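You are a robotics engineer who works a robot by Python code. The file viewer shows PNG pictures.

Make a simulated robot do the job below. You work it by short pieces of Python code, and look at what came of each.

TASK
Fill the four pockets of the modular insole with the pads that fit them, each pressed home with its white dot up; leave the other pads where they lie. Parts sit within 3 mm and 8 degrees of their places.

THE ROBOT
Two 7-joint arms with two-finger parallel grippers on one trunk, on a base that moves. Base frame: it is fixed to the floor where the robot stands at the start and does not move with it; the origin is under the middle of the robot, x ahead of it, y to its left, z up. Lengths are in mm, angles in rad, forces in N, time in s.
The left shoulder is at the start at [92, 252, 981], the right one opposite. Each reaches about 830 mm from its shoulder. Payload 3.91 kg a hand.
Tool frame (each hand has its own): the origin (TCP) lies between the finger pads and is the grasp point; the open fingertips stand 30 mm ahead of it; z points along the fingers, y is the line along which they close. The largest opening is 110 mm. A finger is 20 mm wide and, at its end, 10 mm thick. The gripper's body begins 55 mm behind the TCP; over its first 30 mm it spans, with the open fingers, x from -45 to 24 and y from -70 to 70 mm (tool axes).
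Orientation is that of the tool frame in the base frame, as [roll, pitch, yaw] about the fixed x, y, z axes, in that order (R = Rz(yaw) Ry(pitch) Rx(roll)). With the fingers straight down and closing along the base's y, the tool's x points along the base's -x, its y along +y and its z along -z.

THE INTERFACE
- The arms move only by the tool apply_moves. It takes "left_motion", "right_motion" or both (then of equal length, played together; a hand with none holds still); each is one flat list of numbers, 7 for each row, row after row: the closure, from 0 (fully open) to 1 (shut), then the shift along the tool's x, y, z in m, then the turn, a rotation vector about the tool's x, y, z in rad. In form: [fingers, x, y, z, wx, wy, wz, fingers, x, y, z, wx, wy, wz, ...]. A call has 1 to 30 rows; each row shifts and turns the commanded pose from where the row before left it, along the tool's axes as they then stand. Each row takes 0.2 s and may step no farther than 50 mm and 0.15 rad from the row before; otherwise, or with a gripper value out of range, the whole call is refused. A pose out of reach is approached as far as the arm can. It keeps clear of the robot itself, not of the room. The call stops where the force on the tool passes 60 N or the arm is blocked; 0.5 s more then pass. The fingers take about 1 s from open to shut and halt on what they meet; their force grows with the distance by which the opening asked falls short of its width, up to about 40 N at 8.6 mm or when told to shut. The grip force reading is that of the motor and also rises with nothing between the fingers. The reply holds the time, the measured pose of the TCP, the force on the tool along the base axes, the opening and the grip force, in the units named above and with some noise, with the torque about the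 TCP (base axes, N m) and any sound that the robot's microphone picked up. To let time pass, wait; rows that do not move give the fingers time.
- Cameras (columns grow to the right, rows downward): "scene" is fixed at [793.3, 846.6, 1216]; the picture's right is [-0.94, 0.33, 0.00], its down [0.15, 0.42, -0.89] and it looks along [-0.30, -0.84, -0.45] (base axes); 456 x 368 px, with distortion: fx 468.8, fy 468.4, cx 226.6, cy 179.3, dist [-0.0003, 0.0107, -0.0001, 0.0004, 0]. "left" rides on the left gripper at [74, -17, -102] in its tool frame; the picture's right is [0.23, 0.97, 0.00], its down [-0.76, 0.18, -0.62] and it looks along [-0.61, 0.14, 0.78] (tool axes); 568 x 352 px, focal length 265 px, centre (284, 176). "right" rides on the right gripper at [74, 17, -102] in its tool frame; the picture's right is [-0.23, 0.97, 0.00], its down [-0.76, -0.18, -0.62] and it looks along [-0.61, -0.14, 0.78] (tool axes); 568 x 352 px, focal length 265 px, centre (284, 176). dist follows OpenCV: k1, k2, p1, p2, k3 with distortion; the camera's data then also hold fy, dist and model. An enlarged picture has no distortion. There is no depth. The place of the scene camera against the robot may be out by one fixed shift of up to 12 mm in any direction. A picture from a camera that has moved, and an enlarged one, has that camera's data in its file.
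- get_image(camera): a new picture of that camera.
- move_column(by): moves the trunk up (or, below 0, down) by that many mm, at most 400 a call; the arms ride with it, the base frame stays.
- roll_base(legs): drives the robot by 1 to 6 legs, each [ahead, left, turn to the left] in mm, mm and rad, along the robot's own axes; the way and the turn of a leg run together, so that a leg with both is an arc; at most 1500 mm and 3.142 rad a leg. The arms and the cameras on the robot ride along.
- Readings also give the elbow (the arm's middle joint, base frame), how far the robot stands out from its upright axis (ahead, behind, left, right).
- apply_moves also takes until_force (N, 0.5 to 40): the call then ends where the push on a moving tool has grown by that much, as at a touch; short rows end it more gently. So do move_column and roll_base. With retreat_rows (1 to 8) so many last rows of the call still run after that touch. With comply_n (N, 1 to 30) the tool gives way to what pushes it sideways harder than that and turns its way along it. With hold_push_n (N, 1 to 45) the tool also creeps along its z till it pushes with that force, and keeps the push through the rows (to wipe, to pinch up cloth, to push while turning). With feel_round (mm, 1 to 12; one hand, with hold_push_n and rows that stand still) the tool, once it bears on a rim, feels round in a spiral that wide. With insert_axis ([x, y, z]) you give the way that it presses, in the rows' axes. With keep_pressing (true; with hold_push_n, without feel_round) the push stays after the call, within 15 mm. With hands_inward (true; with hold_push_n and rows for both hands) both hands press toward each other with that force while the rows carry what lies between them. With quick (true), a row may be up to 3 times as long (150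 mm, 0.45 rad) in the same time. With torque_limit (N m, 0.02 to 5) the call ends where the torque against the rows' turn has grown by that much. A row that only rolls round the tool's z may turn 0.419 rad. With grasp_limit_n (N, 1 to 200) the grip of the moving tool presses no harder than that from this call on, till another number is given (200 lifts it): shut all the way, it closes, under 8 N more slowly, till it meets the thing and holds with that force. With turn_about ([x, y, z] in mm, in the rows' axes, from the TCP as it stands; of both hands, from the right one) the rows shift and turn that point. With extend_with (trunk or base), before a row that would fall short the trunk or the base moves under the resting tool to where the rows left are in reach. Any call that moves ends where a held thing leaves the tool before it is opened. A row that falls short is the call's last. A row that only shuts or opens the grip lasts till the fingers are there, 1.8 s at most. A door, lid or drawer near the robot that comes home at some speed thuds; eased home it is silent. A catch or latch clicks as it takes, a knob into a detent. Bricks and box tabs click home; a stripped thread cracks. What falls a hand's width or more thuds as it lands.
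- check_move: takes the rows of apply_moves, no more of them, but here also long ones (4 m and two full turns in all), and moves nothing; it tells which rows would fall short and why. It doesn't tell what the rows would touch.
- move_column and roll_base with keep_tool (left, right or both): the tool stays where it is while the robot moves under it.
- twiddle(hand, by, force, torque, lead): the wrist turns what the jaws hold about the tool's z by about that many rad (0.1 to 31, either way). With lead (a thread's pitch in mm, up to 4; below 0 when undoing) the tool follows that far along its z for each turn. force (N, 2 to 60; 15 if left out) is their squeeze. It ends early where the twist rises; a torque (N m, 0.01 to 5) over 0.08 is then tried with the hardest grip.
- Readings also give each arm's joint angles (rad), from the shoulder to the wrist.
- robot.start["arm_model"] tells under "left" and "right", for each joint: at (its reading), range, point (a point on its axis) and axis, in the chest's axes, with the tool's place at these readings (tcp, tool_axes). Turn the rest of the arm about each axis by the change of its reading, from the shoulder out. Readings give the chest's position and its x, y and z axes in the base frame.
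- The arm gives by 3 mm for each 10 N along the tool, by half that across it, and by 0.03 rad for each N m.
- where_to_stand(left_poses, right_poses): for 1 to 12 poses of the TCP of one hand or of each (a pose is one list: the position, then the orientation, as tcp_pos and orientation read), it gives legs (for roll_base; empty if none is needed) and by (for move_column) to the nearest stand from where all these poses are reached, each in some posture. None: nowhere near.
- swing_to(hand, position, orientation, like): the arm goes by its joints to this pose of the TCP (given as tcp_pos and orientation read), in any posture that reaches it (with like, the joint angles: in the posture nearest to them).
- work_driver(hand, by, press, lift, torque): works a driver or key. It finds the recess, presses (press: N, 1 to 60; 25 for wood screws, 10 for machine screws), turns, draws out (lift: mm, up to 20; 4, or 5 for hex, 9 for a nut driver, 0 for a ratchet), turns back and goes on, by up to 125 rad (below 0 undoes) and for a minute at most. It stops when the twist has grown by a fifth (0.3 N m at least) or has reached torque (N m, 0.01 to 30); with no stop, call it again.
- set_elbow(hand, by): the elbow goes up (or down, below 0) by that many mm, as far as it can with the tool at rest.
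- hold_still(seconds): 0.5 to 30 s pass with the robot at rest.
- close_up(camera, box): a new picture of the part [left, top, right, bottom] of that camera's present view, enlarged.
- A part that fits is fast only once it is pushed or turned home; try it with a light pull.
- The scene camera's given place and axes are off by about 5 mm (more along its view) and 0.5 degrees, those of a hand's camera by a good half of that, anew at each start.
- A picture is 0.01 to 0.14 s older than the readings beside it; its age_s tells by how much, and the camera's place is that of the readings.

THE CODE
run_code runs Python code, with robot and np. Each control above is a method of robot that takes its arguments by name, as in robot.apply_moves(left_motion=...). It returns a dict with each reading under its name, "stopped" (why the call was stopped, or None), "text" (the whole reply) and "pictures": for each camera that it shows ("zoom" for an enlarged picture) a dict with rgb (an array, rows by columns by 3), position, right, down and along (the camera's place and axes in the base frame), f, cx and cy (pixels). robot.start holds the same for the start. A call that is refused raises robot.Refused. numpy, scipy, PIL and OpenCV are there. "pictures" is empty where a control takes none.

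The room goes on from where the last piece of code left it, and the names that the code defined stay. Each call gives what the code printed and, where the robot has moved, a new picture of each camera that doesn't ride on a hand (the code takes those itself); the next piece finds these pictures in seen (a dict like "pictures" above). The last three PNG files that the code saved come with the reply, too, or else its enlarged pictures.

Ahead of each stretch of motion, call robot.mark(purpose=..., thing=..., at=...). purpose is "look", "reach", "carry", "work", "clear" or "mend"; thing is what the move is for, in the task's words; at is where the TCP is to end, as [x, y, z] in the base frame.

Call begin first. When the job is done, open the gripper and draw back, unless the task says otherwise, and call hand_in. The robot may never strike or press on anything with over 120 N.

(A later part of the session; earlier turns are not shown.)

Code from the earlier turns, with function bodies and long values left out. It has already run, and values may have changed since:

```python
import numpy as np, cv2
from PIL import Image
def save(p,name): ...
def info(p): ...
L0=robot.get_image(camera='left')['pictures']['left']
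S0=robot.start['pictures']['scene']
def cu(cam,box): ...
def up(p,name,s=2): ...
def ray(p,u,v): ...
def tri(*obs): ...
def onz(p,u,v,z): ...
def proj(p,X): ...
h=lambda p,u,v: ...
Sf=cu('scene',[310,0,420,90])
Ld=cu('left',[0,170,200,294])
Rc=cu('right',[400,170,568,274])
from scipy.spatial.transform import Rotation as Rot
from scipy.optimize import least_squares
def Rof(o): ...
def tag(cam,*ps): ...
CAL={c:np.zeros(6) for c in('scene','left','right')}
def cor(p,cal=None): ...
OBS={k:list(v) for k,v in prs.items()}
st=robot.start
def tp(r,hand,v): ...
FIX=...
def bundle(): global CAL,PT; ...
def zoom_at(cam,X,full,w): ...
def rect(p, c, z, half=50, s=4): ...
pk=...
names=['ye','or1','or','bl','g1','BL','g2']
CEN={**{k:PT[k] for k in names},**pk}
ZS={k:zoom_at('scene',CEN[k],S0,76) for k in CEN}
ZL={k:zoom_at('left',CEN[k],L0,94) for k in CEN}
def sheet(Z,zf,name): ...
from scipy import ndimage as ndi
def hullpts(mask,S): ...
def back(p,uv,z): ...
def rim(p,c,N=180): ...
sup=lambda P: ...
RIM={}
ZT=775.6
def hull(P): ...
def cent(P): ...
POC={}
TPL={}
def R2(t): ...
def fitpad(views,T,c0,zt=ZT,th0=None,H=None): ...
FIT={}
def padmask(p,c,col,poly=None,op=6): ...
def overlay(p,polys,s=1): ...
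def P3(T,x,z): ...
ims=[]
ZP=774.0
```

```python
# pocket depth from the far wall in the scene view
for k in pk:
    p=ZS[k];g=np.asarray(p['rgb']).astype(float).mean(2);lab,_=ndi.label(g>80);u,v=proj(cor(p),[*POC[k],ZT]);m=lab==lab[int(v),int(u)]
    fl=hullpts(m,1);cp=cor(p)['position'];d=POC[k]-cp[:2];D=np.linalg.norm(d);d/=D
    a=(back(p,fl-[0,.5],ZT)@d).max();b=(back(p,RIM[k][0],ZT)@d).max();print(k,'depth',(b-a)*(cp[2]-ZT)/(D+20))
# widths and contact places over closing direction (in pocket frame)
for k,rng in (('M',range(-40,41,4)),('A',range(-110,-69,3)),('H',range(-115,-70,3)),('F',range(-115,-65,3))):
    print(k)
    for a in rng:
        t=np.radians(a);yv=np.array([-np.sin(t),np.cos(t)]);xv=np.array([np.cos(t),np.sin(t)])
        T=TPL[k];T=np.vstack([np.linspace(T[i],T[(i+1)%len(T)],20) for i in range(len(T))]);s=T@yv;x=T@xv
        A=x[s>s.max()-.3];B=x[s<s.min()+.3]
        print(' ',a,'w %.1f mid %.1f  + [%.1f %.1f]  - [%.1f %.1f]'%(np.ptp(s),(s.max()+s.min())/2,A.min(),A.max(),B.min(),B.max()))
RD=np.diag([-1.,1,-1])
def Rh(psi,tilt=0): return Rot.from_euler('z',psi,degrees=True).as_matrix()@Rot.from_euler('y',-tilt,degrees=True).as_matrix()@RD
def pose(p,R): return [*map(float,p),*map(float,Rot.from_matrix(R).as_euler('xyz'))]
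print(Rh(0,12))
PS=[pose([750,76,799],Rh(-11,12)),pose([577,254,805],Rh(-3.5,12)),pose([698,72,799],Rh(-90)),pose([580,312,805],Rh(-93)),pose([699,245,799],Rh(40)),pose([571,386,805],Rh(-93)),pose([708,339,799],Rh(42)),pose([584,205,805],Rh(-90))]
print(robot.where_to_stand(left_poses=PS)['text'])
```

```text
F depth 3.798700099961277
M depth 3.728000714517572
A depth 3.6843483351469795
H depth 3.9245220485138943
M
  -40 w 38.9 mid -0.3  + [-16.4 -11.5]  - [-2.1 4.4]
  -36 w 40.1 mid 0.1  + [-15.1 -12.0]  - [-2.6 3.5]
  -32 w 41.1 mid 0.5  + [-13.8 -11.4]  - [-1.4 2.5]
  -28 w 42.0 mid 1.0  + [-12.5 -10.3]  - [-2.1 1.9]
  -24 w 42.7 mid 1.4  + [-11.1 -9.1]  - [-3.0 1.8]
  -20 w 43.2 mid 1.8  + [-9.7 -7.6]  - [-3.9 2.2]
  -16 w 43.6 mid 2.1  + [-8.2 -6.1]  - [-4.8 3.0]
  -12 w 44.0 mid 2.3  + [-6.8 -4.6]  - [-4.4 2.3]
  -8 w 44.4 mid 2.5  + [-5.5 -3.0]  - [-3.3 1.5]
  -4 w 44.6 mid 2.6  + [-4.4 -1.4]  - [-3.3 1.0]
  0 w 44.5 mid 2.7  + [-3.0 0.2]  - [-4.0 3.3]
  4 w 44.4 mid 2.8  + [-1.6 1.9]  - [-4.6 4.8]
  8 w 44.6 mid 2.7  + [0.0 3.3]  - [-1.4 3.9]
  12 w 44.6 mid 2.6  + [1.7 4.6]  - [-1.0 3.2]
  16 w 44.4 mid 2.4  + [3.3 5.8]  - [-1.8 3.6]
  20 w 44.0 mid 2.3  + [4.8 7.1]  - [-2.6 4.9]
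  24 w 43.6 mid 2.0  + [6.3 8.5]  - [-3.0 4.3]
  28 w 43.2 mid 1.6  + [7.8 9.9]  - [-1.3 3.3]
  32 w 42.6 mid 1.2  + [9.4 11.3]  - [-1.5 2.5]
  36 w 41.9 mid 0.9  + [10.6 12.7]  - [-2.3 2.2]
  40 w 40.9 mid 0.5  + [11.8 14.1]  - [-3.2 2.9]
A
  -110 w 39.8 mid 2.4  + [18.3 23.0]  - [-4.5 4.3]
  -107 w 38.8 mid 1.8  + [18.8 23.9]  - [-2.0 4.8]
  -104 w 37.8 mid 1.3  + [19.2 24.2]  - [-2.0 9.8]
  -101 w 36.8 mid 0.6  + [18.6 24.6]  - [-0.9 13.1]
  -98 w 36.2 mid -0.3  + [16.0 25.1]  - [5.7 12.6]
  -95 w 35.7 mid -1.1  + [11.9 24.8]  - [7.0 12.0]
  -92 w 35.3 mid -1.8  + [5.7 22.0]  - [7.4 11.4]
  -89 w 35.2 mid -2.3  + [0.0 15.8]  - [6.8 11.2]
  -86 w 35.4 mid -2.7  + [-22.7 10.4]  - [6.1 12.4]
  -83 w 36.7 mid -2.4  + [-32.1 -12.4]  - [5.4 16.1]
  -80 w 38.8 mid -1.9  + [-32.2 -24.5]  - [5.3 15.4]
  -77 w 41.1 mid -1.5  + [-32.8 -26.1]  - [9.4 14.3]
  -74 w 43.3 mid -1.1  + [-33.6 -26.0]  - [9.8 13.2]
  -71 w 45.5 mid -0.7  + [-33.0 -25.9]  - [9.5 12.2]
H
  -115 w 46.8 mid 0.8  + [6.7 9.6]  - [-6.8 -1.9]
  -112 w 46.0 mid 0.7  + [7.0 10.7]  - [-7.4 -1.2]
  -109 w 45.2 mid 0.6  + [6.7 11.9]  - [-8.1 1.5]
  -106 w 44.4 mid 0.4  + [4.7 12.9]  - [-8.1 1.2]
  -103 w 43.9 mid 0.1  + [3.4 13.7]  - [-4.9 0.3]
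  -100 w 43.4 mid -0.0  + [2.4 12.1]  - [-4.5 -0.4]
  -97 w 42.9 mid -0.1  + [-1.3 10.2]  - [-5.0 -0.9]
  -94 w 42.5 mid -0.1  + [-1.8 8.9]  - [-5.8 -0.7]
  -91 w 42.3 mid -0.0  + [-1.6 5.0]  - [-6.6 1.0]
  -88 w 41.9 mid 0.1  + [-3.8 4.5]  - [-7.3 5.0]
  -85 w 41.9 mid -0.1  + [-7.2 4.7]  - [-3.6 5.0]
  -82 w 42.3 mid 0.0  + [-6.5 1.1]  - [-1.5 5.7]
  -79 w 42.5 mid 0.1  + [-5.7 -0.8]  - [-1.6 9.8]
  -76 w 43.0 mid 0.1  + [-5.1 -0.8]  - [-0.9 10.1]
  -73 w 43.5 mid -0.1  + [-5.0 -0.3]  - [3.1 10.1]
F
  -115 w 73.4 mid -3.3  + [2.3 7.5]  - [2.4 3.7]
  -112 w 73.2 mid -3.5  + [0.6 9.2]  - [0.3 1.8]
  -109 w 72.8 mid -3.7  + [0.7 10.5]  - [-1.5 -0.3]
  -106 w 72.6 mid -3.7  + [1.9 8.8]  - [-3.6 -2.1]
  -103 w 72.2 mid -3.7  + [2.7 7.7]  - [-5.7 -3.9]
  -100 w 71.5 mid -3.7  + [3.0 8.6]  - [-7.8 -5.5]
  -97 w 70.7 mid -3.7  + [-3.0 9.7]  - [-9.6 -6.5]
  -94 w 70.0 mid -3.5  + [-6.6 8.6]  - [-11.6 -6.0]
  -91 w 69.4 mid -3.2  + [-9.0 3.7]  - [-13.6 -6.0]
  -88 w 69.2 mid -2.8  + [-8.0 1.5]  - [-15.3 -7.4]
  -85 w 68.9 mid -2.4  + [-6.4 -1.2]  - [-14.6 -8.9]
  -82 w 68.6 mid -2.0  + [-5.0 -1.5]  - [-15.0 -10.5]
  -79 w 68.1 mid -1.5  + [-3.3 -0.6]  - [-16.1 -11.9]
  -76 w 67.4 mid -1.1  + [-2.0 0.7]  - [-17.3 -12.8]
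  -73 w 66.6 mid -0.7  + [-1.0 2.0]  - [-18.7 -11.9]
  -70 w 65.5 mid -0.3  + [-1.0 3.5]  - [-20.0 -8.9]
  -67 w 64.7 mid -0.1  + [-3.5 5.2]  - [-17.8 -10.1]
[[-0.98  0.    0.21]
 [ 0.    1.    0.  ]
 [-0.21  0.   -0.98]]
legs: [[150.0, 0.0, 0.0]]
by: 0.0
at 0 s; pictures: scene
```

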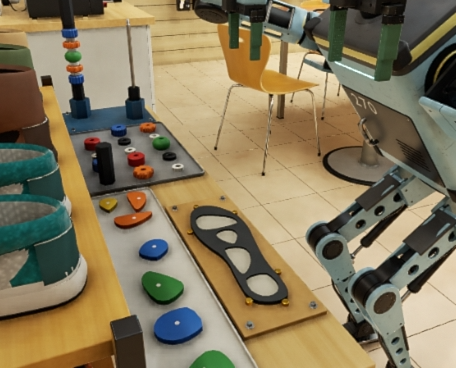

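```python
q=cor(S0)
for b,t in (((405,350),(385,58)),((242,348),(200,0)),((322,545),(312,432))):
    B=onz(q,b[0]/3,b[1]/3,772);o,d=ray(q,t[0]/3,t[1]/3);T=o+d*(B[1]-o[1])/d[1];print(B,T)
AM=st['arm_model']['left']
def fk(qj,chest,CA,AM=AM):
    Rm=np.eye(3);t=np.zeros(3);pts=[]
    for i in range(7):
        p=np.array(AM['point'][i]);a=np.array(AM['axis'][i]);a=a/np.linalg.norm(a);pts.append(Rm@p+t)
        Ri=Rot.from_rotvec(a*(qj[i]-AM['at'][i])).as_matrix();t=t+Rm@(p-Ri@p);Rm=Rm@Ri
    C=np.array(CA).T
    return chest+C@(Rm@np.array(AM['tcp'])+t),C@Rm@np.array(AM['tool_axes']).T,[chest+C@p for p in pts]
print(fk(st['left_joint angles'],np.array(st['chest position']),st['chest axes']))
print(fk(st['right_joint angles'],np.array(st['chest position']),st['chest axes'],st['arm_model']['right'])[2])
RG=np.array(AM['range'])
def ik(p,R,q0,chest,CA):
    def r(x):
        P,M,_=fk(x,chest,CA);return np.r_[P-p,200*Rot.from_matrix(M@R.T).as_rotvec(),1.0*(x-q0)]
    s=least_squares(r,np.clip(q0,RG[:,0]+.02,RG[:,1]-.02),bounds=(RG[:,0]+.01,RG[:,1]-.01));return s.x,np.linalg.norm(s.fun[:6])
WP=[([600,200,880],Rh(0,12)),([750,76,799],Rh(-4,12)),([577,254,805],Rh(3.5,12)),([640,170,830],Rh(-45)),([698,68,799],Rh(-85)),([580,308,805],Rh(-88)),([640,280,830],Rh(-20)),([699,245,799],Rh(47)),([640,320,830],Rh(-20)),([571,386,805],Rh(-86)),([640,360,830],Rh(-20)),([708,339,799],Rh(42)),([640,280,830],Rh(-20)),([584,205,805],Rh(-90))]
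for sh in ([60,0,0],[100,0,0],[150,0,0]):
    qq=np.array(st['left_joint angles']);ch=np.array(st['chest position'])+sh;print(sh)
    for p,R in WP:
        qq,e=ik(np.array(p),R,qq,ch,st['chest axes']);print('  ',p,qq,'%.1f'%e,fk(qq,ch,st['chest axes'])[2][3])
```

```text
[ 622.99 -393.78  772.  ] [ 616.31 -393.78 1032.04]
[ 765.85 -450.72  772.  ] [ 757.35 -450.72 1077.85]
[742.49 -17.47 772.  ] [739.32 -17.47 855.  ]
(array([ 391.02,  290.06, 1075.19]), array([[-1., -0., -0.],
       [-0.,  1.,  0.],
       [ 0.,  0., -1.]]), [array([ 90.72, 182.7 , 982.33]), array([ 90.72, 252.7 , 982.33]), array([ 130.92,  336.96, 1017.86]), array([ 242.75,  517.33, 1118.33]), array([ 302.27,  456.88, 1176.26]), array([ 391.09,  289.95, 1265.17]), array([ 391.04,  289.98, 1210.15])])
[array([  90.72, -181.3 ,  982.33]), array([  90.72, -251.3 ,  982.33]), array([ 181.21, -285.79, 1006.48]), array([ 398.35, -340.82, 1077.48]), array([ 425.91, -256.64, 1129.56]), array([ 425.55,  -67.57, 1218.33]), array([ 425.6 ,  -67.61, 1163.39])]
[60, 0, 0]
   [600, 200, 880] [ 2.54  0.77 -1.73  1.9   1.62 -1.47  1.12] 0.0 [ 398.48  462.68 1060.83]
   [750, 76, 799] [ 2.31  0.19 -1.75  1.03  1.58 -1.33  0.79] 0.0 [ 482.27  285.23 1007.92]
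   [577, 254, 805] [ 2.41  0.95 -1.78  2.04  1.46 -1.39  1.16] 0.0 [ 365.33  506.2  1018.67]
   [640, 170, 830] [ 2.36  0.57 -1.68  1.56  1.7  -1.55  0.19] 0.0 [ 443.62  408.18 1023.27]
   [698, 68, 799] [ 2.28  0.2  -1.67  1.1   1.67 -1.52 -0.59] 0.0 [ 482.39  288.62 1000.95]
   [580, 308, 805] [ 2.33  1.   -1.69  1.85  1.63 -1.54 -0.69] 0.0 [ 353.43  517.5  1003.  ]
   [640, 280, 830] [ 2.37  0.81 -1.69  1.59  1.68 -1.56  0.42] 0.0 [ 399.14  473.09 1019.12]
   [699, 245, 799] [ 2.32  0.59 -1.74  1.29  1.69 -1.5   1.5 ] 0.0 [ 441.84  414.54 1008.65]
   [640, 320, 830] [ 2.38  0.88 -1.7   1.57  1.67 -1.57  0.33] 0.0 [ 382.76  490.63 1016.73]
   [571, 386, 805] [ 2.35  1.17 -1.71  1.82  1.62 -1.55 -0.85] 0.0 [ 307.73  547.07 1000.48]
   [640, 360, 830] [ 2.39  0.94 -1.71  1.54  1.67 -1.57  0.24] 0.0 [ 367.38  504.8  1016.15]
   [708, 339, 799] [ 2.32  0.72 -1.74  1.19  1.68 -1.5   1.19] 0.0 [ 420.09  448.98 1005.88]
   [640, 280, 830] [ 2.38  0.81 -1.7   1.59  1.68 -1.56  0.42] 0.0 [ 399.12  473.06 1019.42]
   [584, 205, 805] [ 2.33  0.76 -1.68  1.84  1.64 -1.52 -0.5 ] 0.0 [ 411.11  460.36 1008.98]
[100, 0, 0]
   [600, 200, 880] [ 2.55  0.83 -1.71  2.06  1.63 -1.49  1.22] 0.0 [ 425.22  477.39 1060.82]
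   [750, 76, 799] [ 2.33  0.28 -1.75  1.29  1.55 -1.33  0.95] 0.0 [ 516.93  317.24 1014.94]
   [577, 254, 805] [ 2.42  1.02 -1.79  2.19  1.44 -1.41  1.25] 0.0 [ 387.84  520.16 1017.65]
   [640, 170, 830] [ 2.38  0.64 -1.68  1.74  1.7  -1.54  0.3 ] 0.0 [ 471.51  428.62 1025.34]
   [698, 68, 799] [ 2.29  0.29 -1.67  1.34  1.66 -1.51 -0.44] 0.0 [ 517.63  318.04 1004.73]
   [580, 308, 805] [ 2.34  1.09 -1.69  2.01  1.62 -1.54 -0.62] 0.0 [ 369.89  534.05 1001.79]
   [640, 280, 830] [ 2.39  0.9  -1.69  1.77  1.68 -1.56  0.52] 0.0 [ 418.21  494.72 1018.62]
   [699, 245, 799] [ 2.33  0.7  -1.73  1.51  1.67 -1.49  1.62] 0.0 [ 463.6   443.44 1010.48]
   [640, 320, 830] [ 2.39  0.98 -1.69  1.75  1.67 -1.58  0.42] 0.0 [ 398.52  512.26 1015.31]
   [571, 386, 805] [ 2.36  1.27 -1.71  1.97  1.61 -1.56 -0.8 ] 0.0 [317.14 561.61 997.56]
   [640, 360, 830] [ 2.4   1.05 -1.71  1.72  1.67 -1.58  0.32] 0.0 [ 379.95  526.25 1014.01]
   [708, 339, 799] [ 2.33  0.84 -1.74  1.42  1.66 -1.5   1.31] 0.0 [ 434.14  480.23 1007.04]
   [640, 280, 830] [ 2.39  0.9  -1.69  1.77  1.68 -1.57  0.52] 0.0 [ 418.22  494.72 1018.49]
   [584, 205, 805] [ 2.33  0.82 -1.68  2.    1.64 -1.52 -0.4 ] 0.0 [ 437.5   476.37 1009.01]
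[150, 0, 0]
   [600, 200, 880] [ 2.57  0.89 -1.69  2.24  1.64 -1.51  1.34] 0.0 [ 460.19  491.87 1061.51]
   [750, 76, 799] [ 2.35  0.37 -1.76  1.54  1.52 -1.34  1.12] 0.0 [ 559.35  345.32 1021.56]
   [577, 254, 805] [ 2.44  1.09 -1.79  2.37  1.42 -1.44  1.35] 0.0 [ 416.95  534.59 1015.74]
   [640, 170, 830] [ 2.39  0.72 -1.68  1.95  1.7  -1.53  0.44] 0.0 [ 507.51  448.73 1027.45]
   [698, 68, 799] [ 2.3   0.37 -1.67  1.58  1.66 -1.5  -0.28] 0.0 [ 561.06  343.99 1008.56]
   [580, 308, 805] [ 2.35  1.19 -1.68  2.2   1.62 -1.55 -0.53] 0.0 [389.9  551.18 999.45]
   [640, 280, 830] [ 2.4   1.   -1.69  1.98  1.68 -1.57  0.62] 0.0 [ 442.2   516.98 1016.96]
   [699, 245, 799] [ 2.34  0.81 -1.73  1.74  1.65 -1.49  1.75] 0.0 [ 491.13  472.09 1010.69]
   [640, 320, 830] [ 2.4   1.09 -1.68  1.96  1.67 -1.59  0.52] 0.0 [ 417.99  534.35 1012.13]
   [571, 386, 805] [ 2.37  1.4  -1.71  2.16  1.61 -1.58 -0.74] 0.0 [327.17 575.29 992.4 ]
   [640, 360, 830] [ 2.41  1.17 -1.7   1.93  1.66 -1.6   0.4 ] 0.0 [ 395.16  547.74 1009.5 ]
   [708, 339, 799] [ 2.34  0.97 -1.73  1.67  1.64 -1.51  1.42] 0.0 [ 451.94  510.54 1005.52]
   [640, 280, 830] [ 2.39  1.   -1.68  1.98  1.68 -1.57  0.62] 0.0 [ 442.31  517.05 1015.75]
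   [584, 205, 805] [ 2.33  0.89 -1.67  2.19  1.63 -1.52 -0.27] 0.0 [ 472.07  492.41 1007.89]
at 0 s; pictures: none, as the robot has not moved
```

```python
from scipy.interpolate import PchipInterpolator, CubicSpline
LAST=st
def show(r):
    print('stop',r['stopped'],'t',r['t'],'tcp',r['left_tcp_pos'],'psi/tilt',np.round(Rot.from_matrix(Rof(r['left_orientation'])@RD).as_euler('ZYX',degrees=True),2),'F',r['left_wrist_force'],'T',r['left_wrist_torque'],'gap',r['left_finger_gap'],'gf',r['left_gripper_force'])
    for l in r['text'].split('\n'):
        if not l.startswith(('left_','right_','t:','trunk','stands','chest','robot x')): print('   >',l)
def cur(n=4):
    rs=[robot.get_image(camera='left') for _ in range(n)]
    if 'left_tcp_pos' not in rs[0]: rs=[LAST]
    return np.mean([r['left_tcp_pos'] for r in rs],0),Rot.from_matrix([Rof(r['left_orientation']) for r in rs]).mean().as_matrix()
GAP=110.
def rows_for(p0,R0,wps,R1,gap,n=None,v=160,w=0.55,rspan=(0,1),gspan=(0,.7)):
    P=np.array([p0]+[np.array(x,float) for x in wps]);s=np.r_[0,np.cumsum(np.linalg.norm(np.diff(P,axis=0),axis=1)+1e-6)]
    f=PchipInterpolator(s/s[-1],P);rv=Rot.from_matrix(R1@R0.T).as_rotvec()
    if n is None: n=int(max(3,np.ceil(s[-1]/v/.2)+2,np.ceil(np.linalg.norm(rv)/w/.2)+1))
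    while True:
        u=np.arange(1,n+1)/n;vel=np.minimum(1,np.minimum(np.arange(n)+.6,np.arange(n)[::-1]+.5)/2.5);e=np.cumsum(vel)/vel.sum()
        rows=[];p,R=p0,R0
        for ei,ui in zip(e,u):
            a=np.clip((ei-rspan[0])/(rspan[1]-rspan[0]),0,1);Rn=Rot.from_rotvec(rv*a).as_matrix()@R0;pn=f(ei)
            g=GAP+(gap-GAP)*np.clip((ui-gspan[0])/(gspan[1]-gspan[0]),0,1)
            if abs(gap-g)<3.5: g=gap
            rows.append(np.r_[np.clip(1-g/110,0,1),R.T@(pn-p)/1000,Rot.from_matrix(R.T@Rn).as_rotvec()]);p,R=pn,Rn
        rows=np.array(rows)
        if np.linalg.norm(rows[:,1:4],axis=1).max()<.049 and np.linalg.norm(rows[:,4:],axis=1).max()<.149: return rows
        n+=1
def go(wps,R1,gap=None,kw={},**a):
    global LAST,GAP
    gap=GAP if gap is None else gap
    p0,R0=cur();rows=rows_for(p0,R0,wps,R1,gap,**a)
    LAST=robot.apply_moves(left_motion=[float(x) for x in rows.ravel()],**kw);GAP=gap;print(len(rows),'rows');show(LAST);return LAST
print(robot.get_image(camera='left').keys())
robot.mark(purpose='reach',thing='small blue heel pad',at=[699,245,800])
LAST=robot.roll_base(legs=[[70,0,0]]);print(LAST['text'])
L1=robot.get_image(camera='left')['pictures']['left'];L1['cam']='left'
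L1a=zoom_at('left',[640,320,775],L1,220)
def marks(p,name,s=2):
    im=overlay(p,[(P3(TPL[k],[*POC[k],0],ZT),(255,0,0)) for k in POC]+[(P3(TPL[b],FIT[a],ZP),(255,0,255)) for a,b in (('ye','M'),('or1','A'),('bl','H'),('g1','F'))],s)
    for k in PT:
        u,v=proj(cor(p),PT[k])*s
        if abs(u)<3000 and abs(v)<3000: cv2.drawMarker(im,(int(u),int(v)),(255,0,0),0,9)
    Image.fromarray(im).save(name)
marks(L1a,'a.png')
```

```text
dict_keys(['stopped', 'text', 'taken', 'pictures'])
t: 1.5
left_tcp_pos: [464.0, 288.0, 1075.1]
left_orientation: [-3.141, 0.0, 3.139]
left_wrist_force: [-0.5, 0.4, -0.6]
left_wrist_torque: [0.0, -0.04, -0.03]
left_finger_gap: 110.0
left_gripper_force: 0.0
left_joint angles: [2.936, 1.004, -1.531, 1.93, 2.21, -2.011, 1.082]
left_elbow: [314.6, 516.1, 1117.3]
right_tcp_pos: [495.6, -68.7, 1026.8]
right_orientation: [3.141, 0.0, 3.14]
right_wrist_force: [-0.4, -0.6, -0.1]
right_wrist_torque: [-0.01, 0.0, -0.01]
right_finger_gap: 110.0
right_gripper_force: 0.0
right_joint angles: [2.473, 0.353, -1.136, 1.784, -1.187, 2.011, -1.569]
right_elbow: [466.3, -342.6, 1074.4]
trunk travel left (down, up): [-240.0, 274.0]
robot x, y, heading: [66.3, -0.4, -0.005]
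stands out: [488.0, 322.0, 585.0, 410.0]
chest position: [146.6, -0.1, 993.0]
chest axes: [[0.8014, -0.0014, -0.5981], [0.0017, 1.0, 0.0], [0.5981, -0.001, 0.8015]]
at 2 s; pictures: scene, a.png
```

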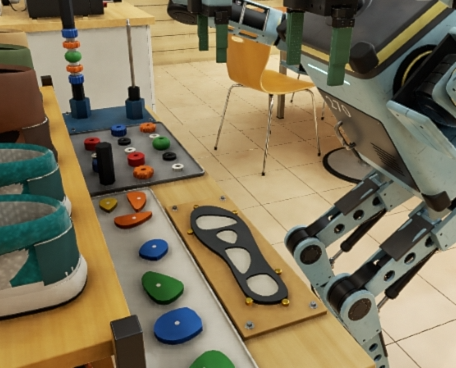

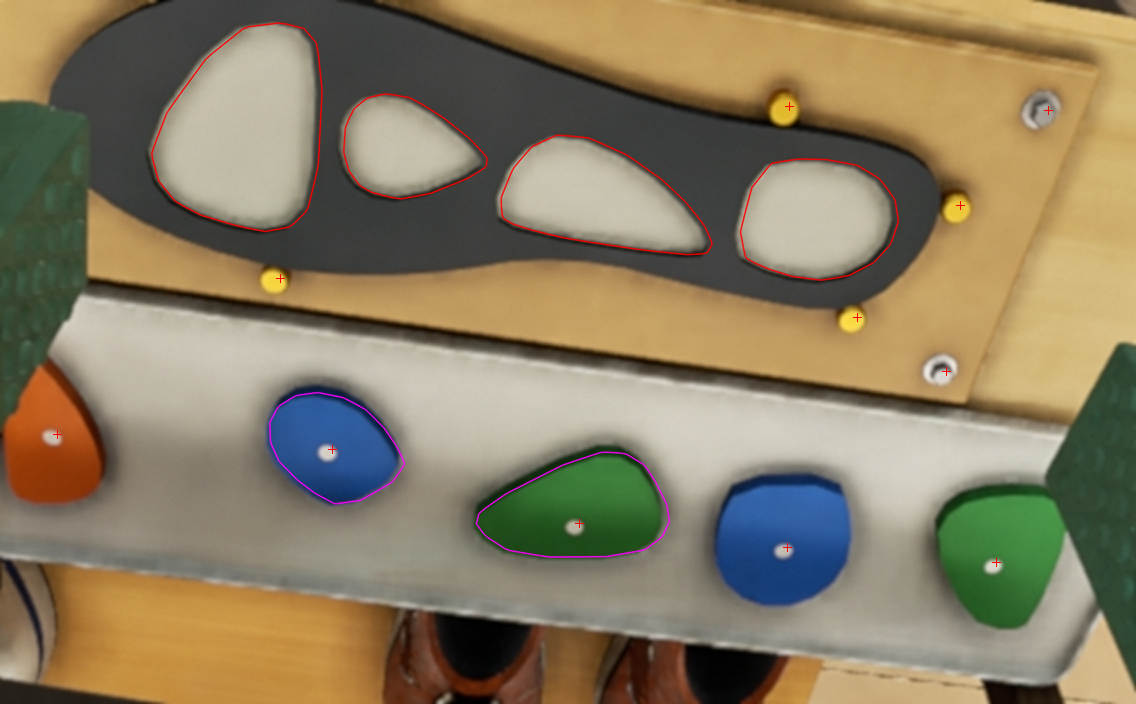

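```python
MOUNT=[]
def camM(p): return np.stack([p['right'],p['down'],p['along']],1)
def addmount(r,p):
    R=Rof(r['left_orientation']);MOUNT.append((R.T@(p['position']-np.array(r['left_tcp_pos'])),R.T@camM(p)))
addmount(st,L0);addmount(LAST,L1)
def limg():
    p=robot.get_image(camera='left')['pictures']['left'];p['cam']='left';return p
def toolof(p):
    t=np.mean([m[0] for m in MOUNT],0);M=Rot.from_matrix([m[1] for m in MOUNT]).mean().as_matrix()
    R=Rot.from_matrix(camM(p)@M.T).as_matrix();return p['position']-R@t,R
def cur(): return toolof(limg())
robot.mark(purpose='reach',thing='small blue heel pad',at=[699,245,800])
go([[590,268,935]],Rh(18),gap=110)
L2=limg();addmount(LAST,L2);print([m[0] for m in MOUNT],cur()[0])
marks(L2,'a.png')
```

```text
8 rows
stop None t 3.6 tcp [590.3, 268.7, 935.2] psi/tilt [18.08  0.17 -0.26] F [-0.6, -0.4, 0.3] T [0.0, -0.05, 0.0] gap 110.0 gf 0.1
   > left joints allow a turn about the tool's z of: [4.189, -1.745]
[array([  73.69,  -17.7 , -102.59]), array([  75.45,  -18.66, -101.89]), array([  71.74,  -15.95, -100.01])] [591.66 270.65 933.7 ]
at 4 s; pictures: scene, a.png
```

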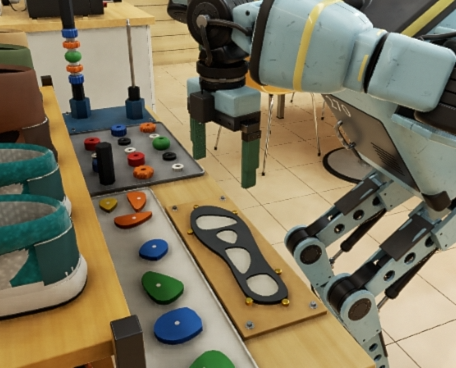

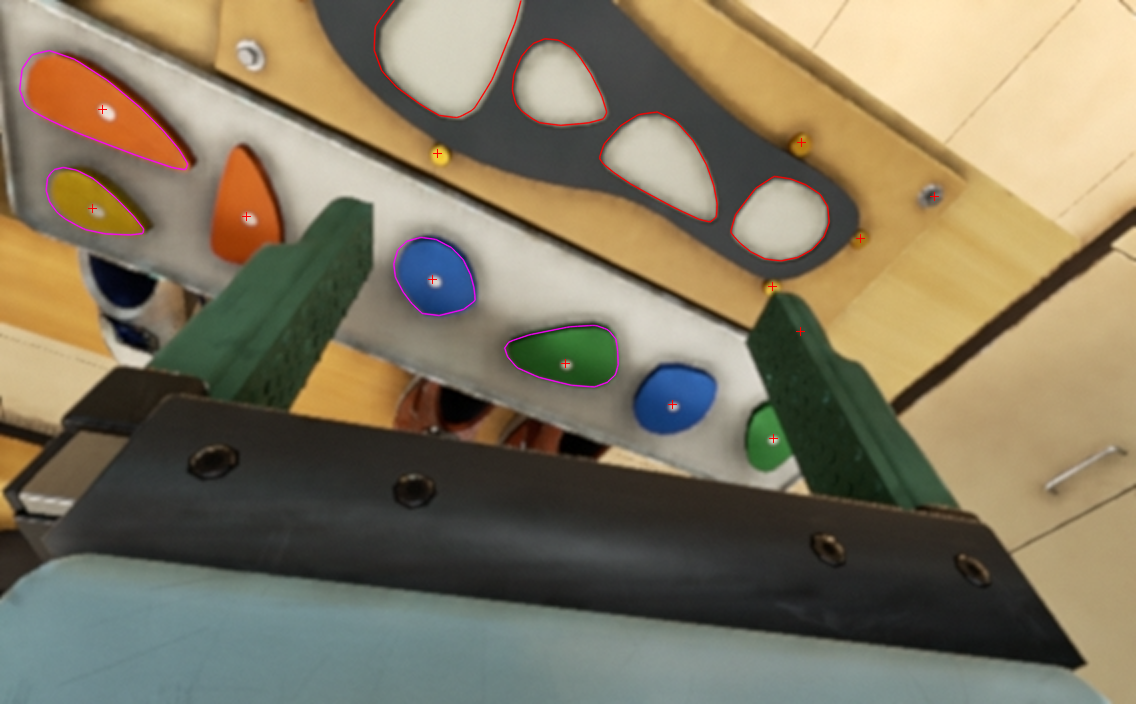

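```python
for i in range(3):
    r=robot.get_image(camera='left');p=r['pictures']['left'];print(r['text'],r['taken'],p['position'],p['along'],p['age_s'])
print(info(L2));print(LAST['text'])
print(fk(LAST['left_joint angles'],np.array(LAST['chest position']),LAST['chest axes'])[0])
L2=limg()
L2a=cu('left',[0,0,190,118]);L2b=cu('left',[130,70,230,132]);L2c=cu('left',[350,120,450,182]);tag('left',L2a,L2b,L2c)
S2=cu('scene',[175,125,275,205]);tag('scene',S2);R2r=LAST
up(L2b,'a.png');up(L2c,'b.png');up(S2,'c.png')
```

```text
taken  [ 527.2  231.8 1035.5] [ 0.53  0.32 -0.78] 0.028
taken  [ 527.2  231.8 1035.5] [ 0.53  0.32 -0.78] 0.028
taken  [ 527.2  231.8 1035.5] [ 0.53  0.32 -0.78] 0.028
{'position': array([ 527.2,  231.8, 1035.5]), 'right': array([-0.52,  0.85, -0.  ]), 'down': array([0.67, 0.41, 0.62]), 'along': array([ 0.53,  0.32, -0.78]), 'f': 265.1, 'cx': 284.0, 'cy': 176.0, 'age_s': 0.028, 'cam': 'left'}
t: 3.6
left_tcp_pos: [590.3, 268.7, 935.2]
left_orientation: [-3.137, -0.003, -2.826]
left_wrist_force: [-0.6, -0.4, 0.3]
left_wrist_torque: [0.0, -0.05, 0.0]
left_finger_gap: 110.0
left_gripper_force: 0.1
left_joint angles: [2.588, 0.885, -1.648, 1.775, 1.854, -1.73, 1.222]
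left_elbow: [380.6, 490.9, 1066.5]
right_tcp_pos: [497.1, -68.9, 1027.9]
right_orientation: [3.141, 0.0, 3.14]
right_wrist_force: [0.3, -0.7, -0.1]
right_wrist_torque: [0.0, -0.02, 0.01]
right_finger_gap: 110.0
right_gripper_force: 0.0
right_joint angles: [2.471, 0.353, -1.138, 1.784, -1.189, 2.009, -1.569]
right_elbow: [468.6, -341.3, 1075.2]
left joints allow a turn about the tool's z of: [4.189, -1.745]
trunk travel left (down, up): [-240.0, 274.0]
robot x, y, heading: [66.6, -0.4, -0.005]
stands out: [571.0, 322.0, 560.0, 410.0]
chest position: [146.3, -0.3, 994.3]
chest axes: [[0.8017, -0.0014, -0.5977], [0.0017, 1.0, 0.0], [0.5977, -0.001, 0.8017]]
[590.19 269.42 933.62]
at 4 s; pictures: a.png, b.png, c.png
```

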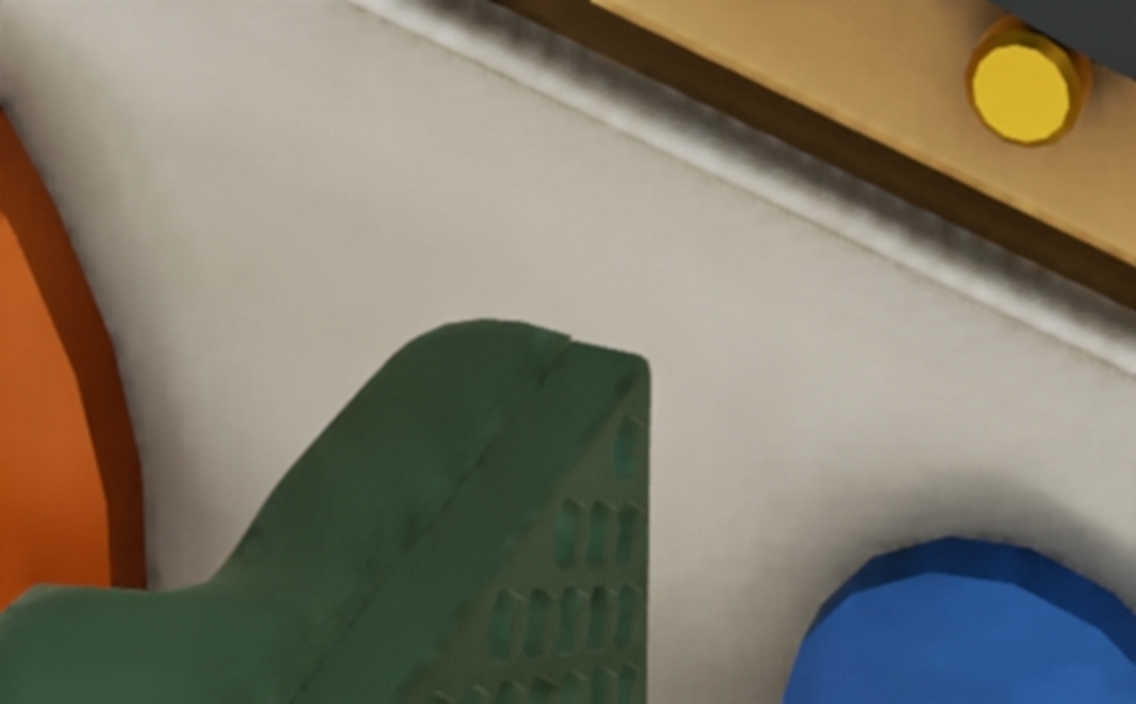

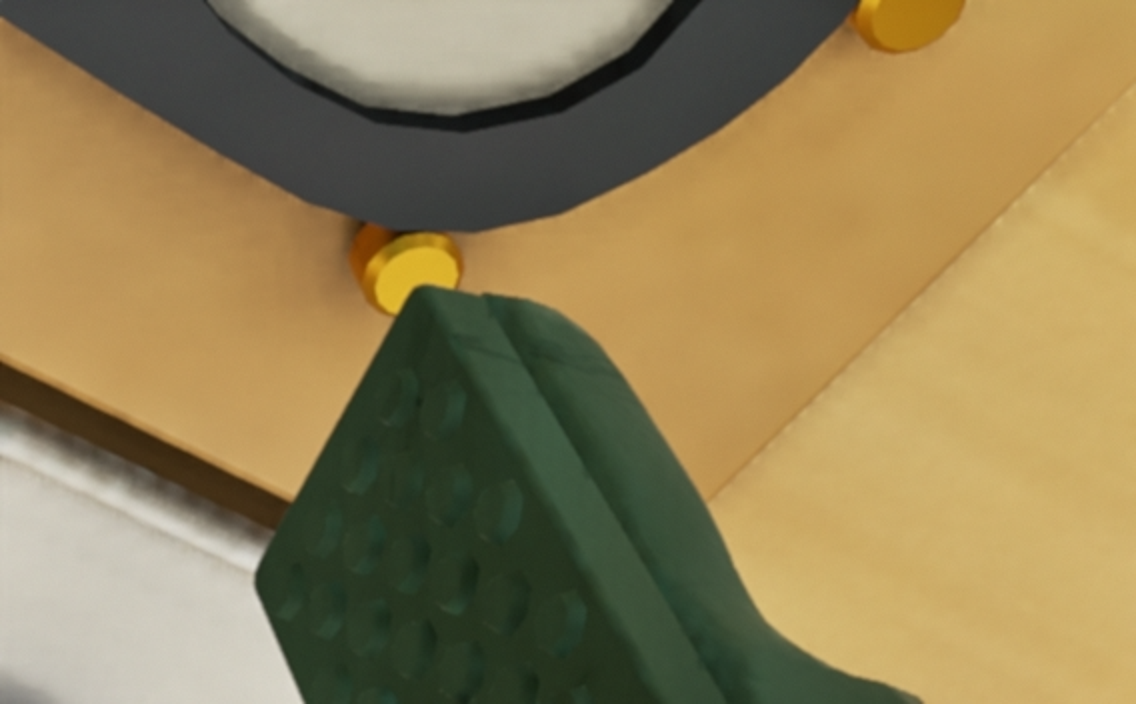

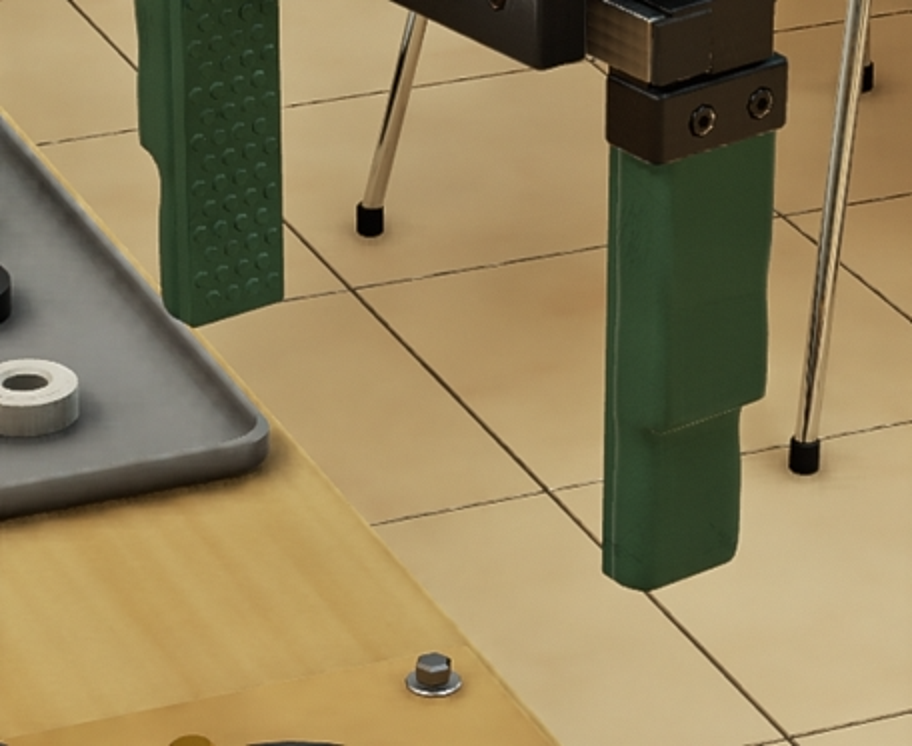

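```python
def finddot(p,X,rad=9):
    q=cor(p);u,v=proj(q,X);sc=q['f']/((X-q['position'])@q['along'])
    a=np.asarray(p['rgb']).astype(float);H,W=a.shape[:2]
    if not(0<u<W and 0<v<H): return None
    mn=a.min(2);yy,xx=np.mgrid[:H,:W];win=np.hypot(xx+.5-u,yy+.5-v)<rad*sc
    lo,hi=np.percentile(mn[win],30),np.percentile(mn[np.hypot(xx+.5-u,yy+.5-v)<4*sc],95)
    if hi-lo<60: return None
    lab,n=ndi.label(mn>(lo+hi)/2);best=None
    for l in np.unique(lab[win]):
        if l==0: continue
        m=lab==l;A=m.sum()/sc**2
        if 8<A<45 and not(m[0].any() or m[-1].any() or m[:,0].any() or m[:,-1].any()):
            c=(xx[m].mean()+.5,yy[m].mean()+.5);d=np.hypot(c[0]-u,c[1]-v)
            if best is None or d<best[0]: best=(d,c)
    return None if best is None else best[1]
DEL={}
def adj(p,c):
    M=camM(p);q=dict(p);q['position']=p['position']+M@c[:3];q['right'],q['down'],q['along']=(M@Rot.from_rotvec(c[3:]).as_matrix()).T;return q
def skey(p): return tuple(p['position'])
def cor(p,cal=None,dl=None):
    c=(cal or CAL)[p['cam']]+(DEL if dl is None else dl).get(skey(p),0)
    return adj(p,c)
MN=Rot.from_matrix(np.array([[.228,.9737,0],[-.7618,.1784,-.6228],[-.6064,.142,.7823]]).T).as_matrix();TN=np.array([74,-17.3,-102.])
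def toolof(p,cal=None,dl=None):
    q=cor(p,cal,dl);c=(cal or CAL)['left'];M=MN@Rot.from_rotvec(c[3:]).as_matrix();t=TN+MN@c[:3]
    R=Rot.from_matrix(camM(q)@M.T).as_matrix();return q['position']-R@t,R
def visible(full,X,m=6):
    u,v=proj(cor(full),X);H,W=full['rgb'].shape[:2];return m<u<W-m and m<v<H-m
def adddots(full,ks):
    for k in ks:
        if not visible(full,PT[k]): continue
        z=zoom_at(full['cam'],PT[k],full,94 if full['cam']!='scene' else 76);c=finddot(z,PT[k])
        if c: OBS.setdefault(k,[]).append((z,*c));print(k,np.array(c)-proj(cor(z),PT[k]),end='; ')
    print()
for k in names:
    o=[x for x in OBS.get(k,[]) if x[0]['cam']=='right']
    for Z in (ZS,ZL):
        c=finddot(Z[k],PT[k])
        if c: o.append((Z[k],*c))
    c=finddot(L1a,PT[k])
    if c: o.append((L1a,*c))
    OBS[k]=o
adddots(L2,names)
OBS['p2'].append(h(L2b,1022,93));OBS['p5'].append(h(L2c,416,279))
OBS['p2'].append(h(L1a,274,281));OBS['p3'].append(h(L1a,784,110));OBS['p4'].append(h(L1a,957,209));OBS['p5'].append(h(L1a,852,320))
# tool points: (station picture, tool point, observation)
TOBS=[(L2,[10,-55,30],h(L2b,650,358)),(L1a,[-10,-55,30],h(L1a,88,293)),(L2,[10,55,30],h(L2c,419,283)),(L2,[-10,55,30],h(L2c,252,580)),
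(L2,[-10,-55,30],h(S2,190,327)),(L2,[10,-55,30],h(S2,284,301)),(L2,[-10,55,30],h(S2,602,573)),(L0,[-10,-55,30],h(Sf,168,513)),(L0,[10,-55,30],h(Sf,262,506)),(L0,[-10,55,30],h(Sf,528,664))]
FIX=FIX[:1]
def bundle(verbose=True):
    global CAL,DEL
    ks=[k for k in OBS if len(OBS[k])>1];ss=list({skey(o[0]):1 for k in ks for o in OBS[k] if o[0]['cam']!='scene'})
    nS=len(ss);X0=np.concatenate([CAL[c] for c in('scene','left','right')]+[DEL.get(s,np.zeros(6)) for s in ss]+[PT[k] for k in ks]);b=18+6*nS
    def un(x): return {c:x[6*i:6*i+6] for i,c in enumerate(('scene','left','right'))},{s:x[18+6*i:24+6*i] for i,s in enumerate(ss)}
    def res(x):
        cal,dl=un(x);r=[x[0:3]/10,x[3:6]/0.008,x[6:9]/2.5,x[9:12]/0.005,x[12:15]/2.5,x[15:18]/0.005,x[18:b]/np.tile([.8]*3+[.0015]*3,nS)];cache={}
        def e(X,o,s):
            p,u,v=o;kk=skey(p)
            if kk not in cache: q=cor(p,cal,dl);cache[kk]=(q['position'],camM(q))
            Y=(X-cache[kk][0])@cache[kk][1]
            return (Y[:2]-Y[2]*np.array([u-p['cx'],v-p['cy']])/p['f'])/s
        for i,k in enumerate(ks):
            for o in OBS[k]: r.append(e(x[b+3*i:b+3+3*i],o,0.35 if k[0] in 'pb' and k!='bl' else 0.15))
        for X,o in FIX: r.append(e(X,o,1.2))
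        for sp,tpnt,o in TOBS:
            P,R=toolof(sp,cal,dl);r.append(e(P+R@tpnt,o,0.25))
        return np.concatenate(r)
    s=least_squares(res,X0,x_scale=np.r_[np.tile([1,1,1,.003,.003,.003],3+nS),np.ones(3*len(ks))])
    CAL,d=un(s.x);DEL.update(d)
    for i,k in enumerate(ks): PT[k]=s.x[b+3*i:b+3+3*i]
    if verbose:
        for c in CAL: print(c,CAL[c][:3],np.degrees(CAL[c][3:]))
        for c in d: print(np.array(c),d[c][:3],np.degrees(d[c][3:]))
        for k in ks: print(k,PT[k],len(OBS[k]))
    print('rms',np.sqrt(np.mean(s.fun[b:]**2)),np.abs(s.fun[b:]).max(),'tool',s.fun[-2*len(TOBS):])
bundle();print(toolof(L2))
```

```text
ye [14.44  8.55]; or1 [12.6   8.59]; or [10.51  8.24]; bl [6.54 7.11]; g1 [3.97 5.82]; BL [2.66 5.59]; g2 [1.17 4.89]; 
scene [ 1.19 10.82 -8.18] [-0.47  0.28 -0.12]
left [-2.26 -2.37  2.31] [ 0.09 -0.04  0.01]
right [ 3.35 -1.22  0.83] [ 0.09 -0.19  0.16]
[ 318.2  271.8 1176.5] [-0.68  0.83  1.12] [-0.09  0.03 -0.03]
[ 352.9  -50.8 1129.7] [ 0.34 -0.12  0.09] [ 0.01 -0.02  0.01]
[ 527.2  231.8 1035.5] [-0.4  -0.41 -2.54] [ 0.05  0.01 -0.01]
[ 388.5  269.6 1177. ] [ 0.81 -0.05  1.33] [ 0.02  0.05 -0.04]
p1 [537.53 184.39 776.27] 3
p2 [630.57 218.23 775.86] 5
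p3 [536.52 362.84 776.12] 3
p4 [555.37 426.22 776.1 ] 3
p5 [601.35 408.01 776.23] 4
b1 [520.48 440.29 774.53] 2
b2 [615.92 446.25 774.92] 2
or [711.54 146.57 776.64] 4
bl [696.13 242.88 776.59] 5
g1 [709.76 337.19 776.64] 5
BL [703.2  417.22 776.65] 4
g2 [692.66 498.44 776.17] 3
or1 [691.17  80.21 776.62] 4
b3 [539.79 123.69 775.26] 2
ye [748.    78.65 776.66] 2
rms 0.4963115704272603 1.5847500604748177 tool [ 0.55  0.67  0.44  0.05 -0.27 -1.58 -1.29  1.13  0.33  1.26  1.48 -1.26
 -1.02 -0.06  0.78  0.28  0.66 -0.42 -1.16 -0.18]
(array([590.6 , 269.36, 934.93]), array([[-0.95, -0.31, -0.  ],
       [-0.31,  0.95, -0.01],
       [ 0.  , -0.  , -1.  ]]))
at 4 s; pictures: 065_zoom.png, 066_zoom.png, 067_zoom.png
```

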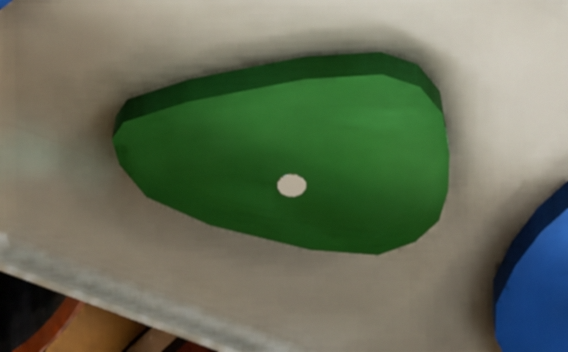

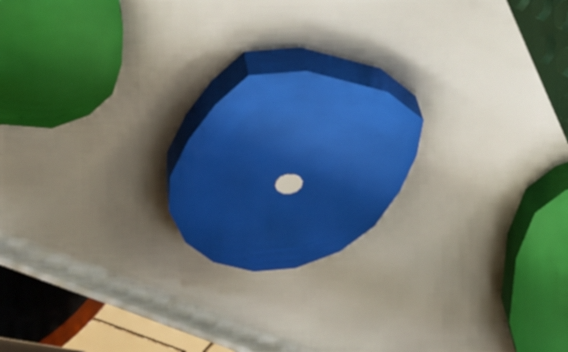

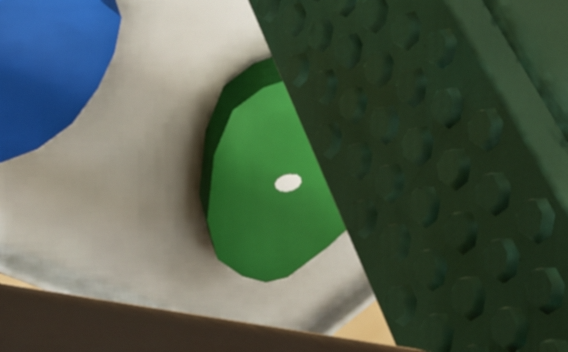

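```python
Z2={k:zoom_at('left',PT[k],L2,130) for k in ('ye','or1','bl','g1')}
Z2.update({k:zoom_at('left',np.r_[POC[k],ZT],L2,120) for k in 'MAH'})
RIM2={k:rim(Z2[k],np.r_[POC[k],ZT]) for k in 'MAH'}
def clean(uv):
    c=uv.mean(0);r=np.linalg.norm(uv-c,axis=1);return uv[np.abs(r-ndi.median_filter(r,7,mode='wrap'))<3]
PAIR={'ye':('y','M'),'or1':('o','A'),'bl':('b','H'),'g1':('g','F')}
MS={k:[(ZS[k],padmask(ZS[k],PT[k],c,op=11)),(Z2[k],padmask(Z2[k],PT[k],c))] for k,(c,_) in PAIR.items()}
def refit():
    global ZT,ZP
    zz=[]
    for k in 'MAH':
        a,b=RIM[k][0],clean(RIM2[k]);zs=np.arange(772,780,.05);e=[np.std(sup(back(ZS[k],a,z))-sup(back(Z2[k],b,z))) for z in zs];zz.append(zs[np.argmin(e)]);print(k,'%.2f %.2f'%(zz[-1],min(e)))
    ZT=float(np.median(zz))
    for k in pk:
        P=hull(back(ZS[k],RIM[k][0],ZT));POC[k]=cent(P);TPL[k]=P-POC[k];print(k,POC[k],np.ptp(P,axis=0))
    ZP=np.mean([PT[k][2] for k in PAIR])-1.6
    for k,(c,pp) in PAIR.items():
        o=[(*fitpad(MS[k],TPL[pp],PT[k],z,FIT[k][2]),z) for z in ZP+np.arange(-1,1.1,.25)];e,x,z=min(o,key=lambda a:a[0]);FIT[k]=x
        print(k,'rms %.2f z %.2f'%(e,z),x[:2],'ang %.1f'%np.degrees(x[2]),'off %.2f h %.1f'%(x[3],x[4]),'dot',PT[k][:2]-x[:2])
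refit();print(ZT,ZP)
marks(L2,'a.png')
```

```text
M 777.00 0.18
A 776.90 0.32
H 776.85 0.22
F [582.43 203.74] [68.93 50.44]
M [575.82 252.33] [33.83 44.13]
A [579.17 314.51] [35.03 69.38]
H [570.42 383.67] [41.89 49.56]
ye rms 0.17 z 774.78 [748.    75.83] ang -7.5 off -0.63 h 7.9 dot [-0.    2.82]
or1 rms 0.17 z 775.03 [694.33  77.03] ang 3.1 off -0.52 h 8.1 dot [-3.16  3.17]
bl rms 0.15 z 775.03 [696.82 243.6 ] ang 134.1 off -0.63 h 8.3 dot [-0.69 -0.72]
g1 rms 0.17 z 775.03 [705.64 336.65] ang 131.6 off -0.71 h 8.3 dot [4.13 0.54]
776.8999999999955 775.0282589598525
at 4 s; pictures: a.png
```

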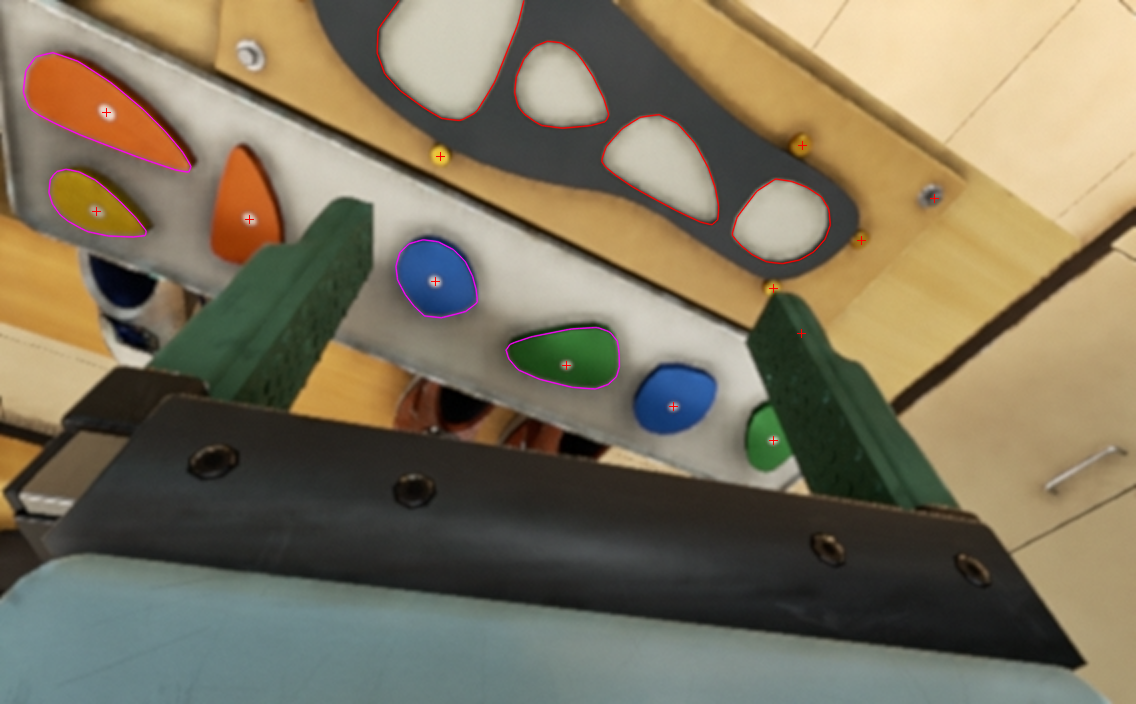

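```python
def shelf():
    q=cor(S0);o,d1=ray(q,160/3,262/3);_,d2=ray(q,390/3,945/3);n=np.cross(d1,d2)
    for p,u,v in (h(Rc,1010,637),h(Rc,1136,618),h(Rc,1065,545),h(Ld,0,418)):
        oo,d=ray(cor(p),u,v);print('shelf',oo+d*((o-oo)@n)/(d@n))
    print(onz(q,160/3,262/3,902),onz(q,390/3,945/3,902))
shelf()
robot.mark(purpose='reach',thing='small blue heel pad',at=[697,244,801])
go([[680,247,868],[696.8,243.6,822]],Rh(47.6),gap=56,rspan=(0,.85))
L3=limg();R3r=LAST
marks(L3,'a.png')
S3=zoom_at('scene',[697,244,785],S0,90);up(S3,'b.png')
```

```text
shelf [783.47 255.97 900.51]
shelf [782.06 280.14 900.34]
shelf [779.51 278.01 882.91]
shelf [ 802.97 -126.44  884.52]
[ 814.83 -286.49  902.  ] [768.51 520.65 902.  ]
8 rows
stop None t 5.5 tcp [695.4, 242.9, 819.9] psi/tilt [47.59  0.06  0.44] F [-0.7, 0.6, -0.9] T [-0.03, -0.02, 0.03] gap 55.7 gf 0.0
   > left joints allow a turn about the tool's z of: [4.538, -1.396]
at 6 s; pictures: scene, a.png, b.png
```

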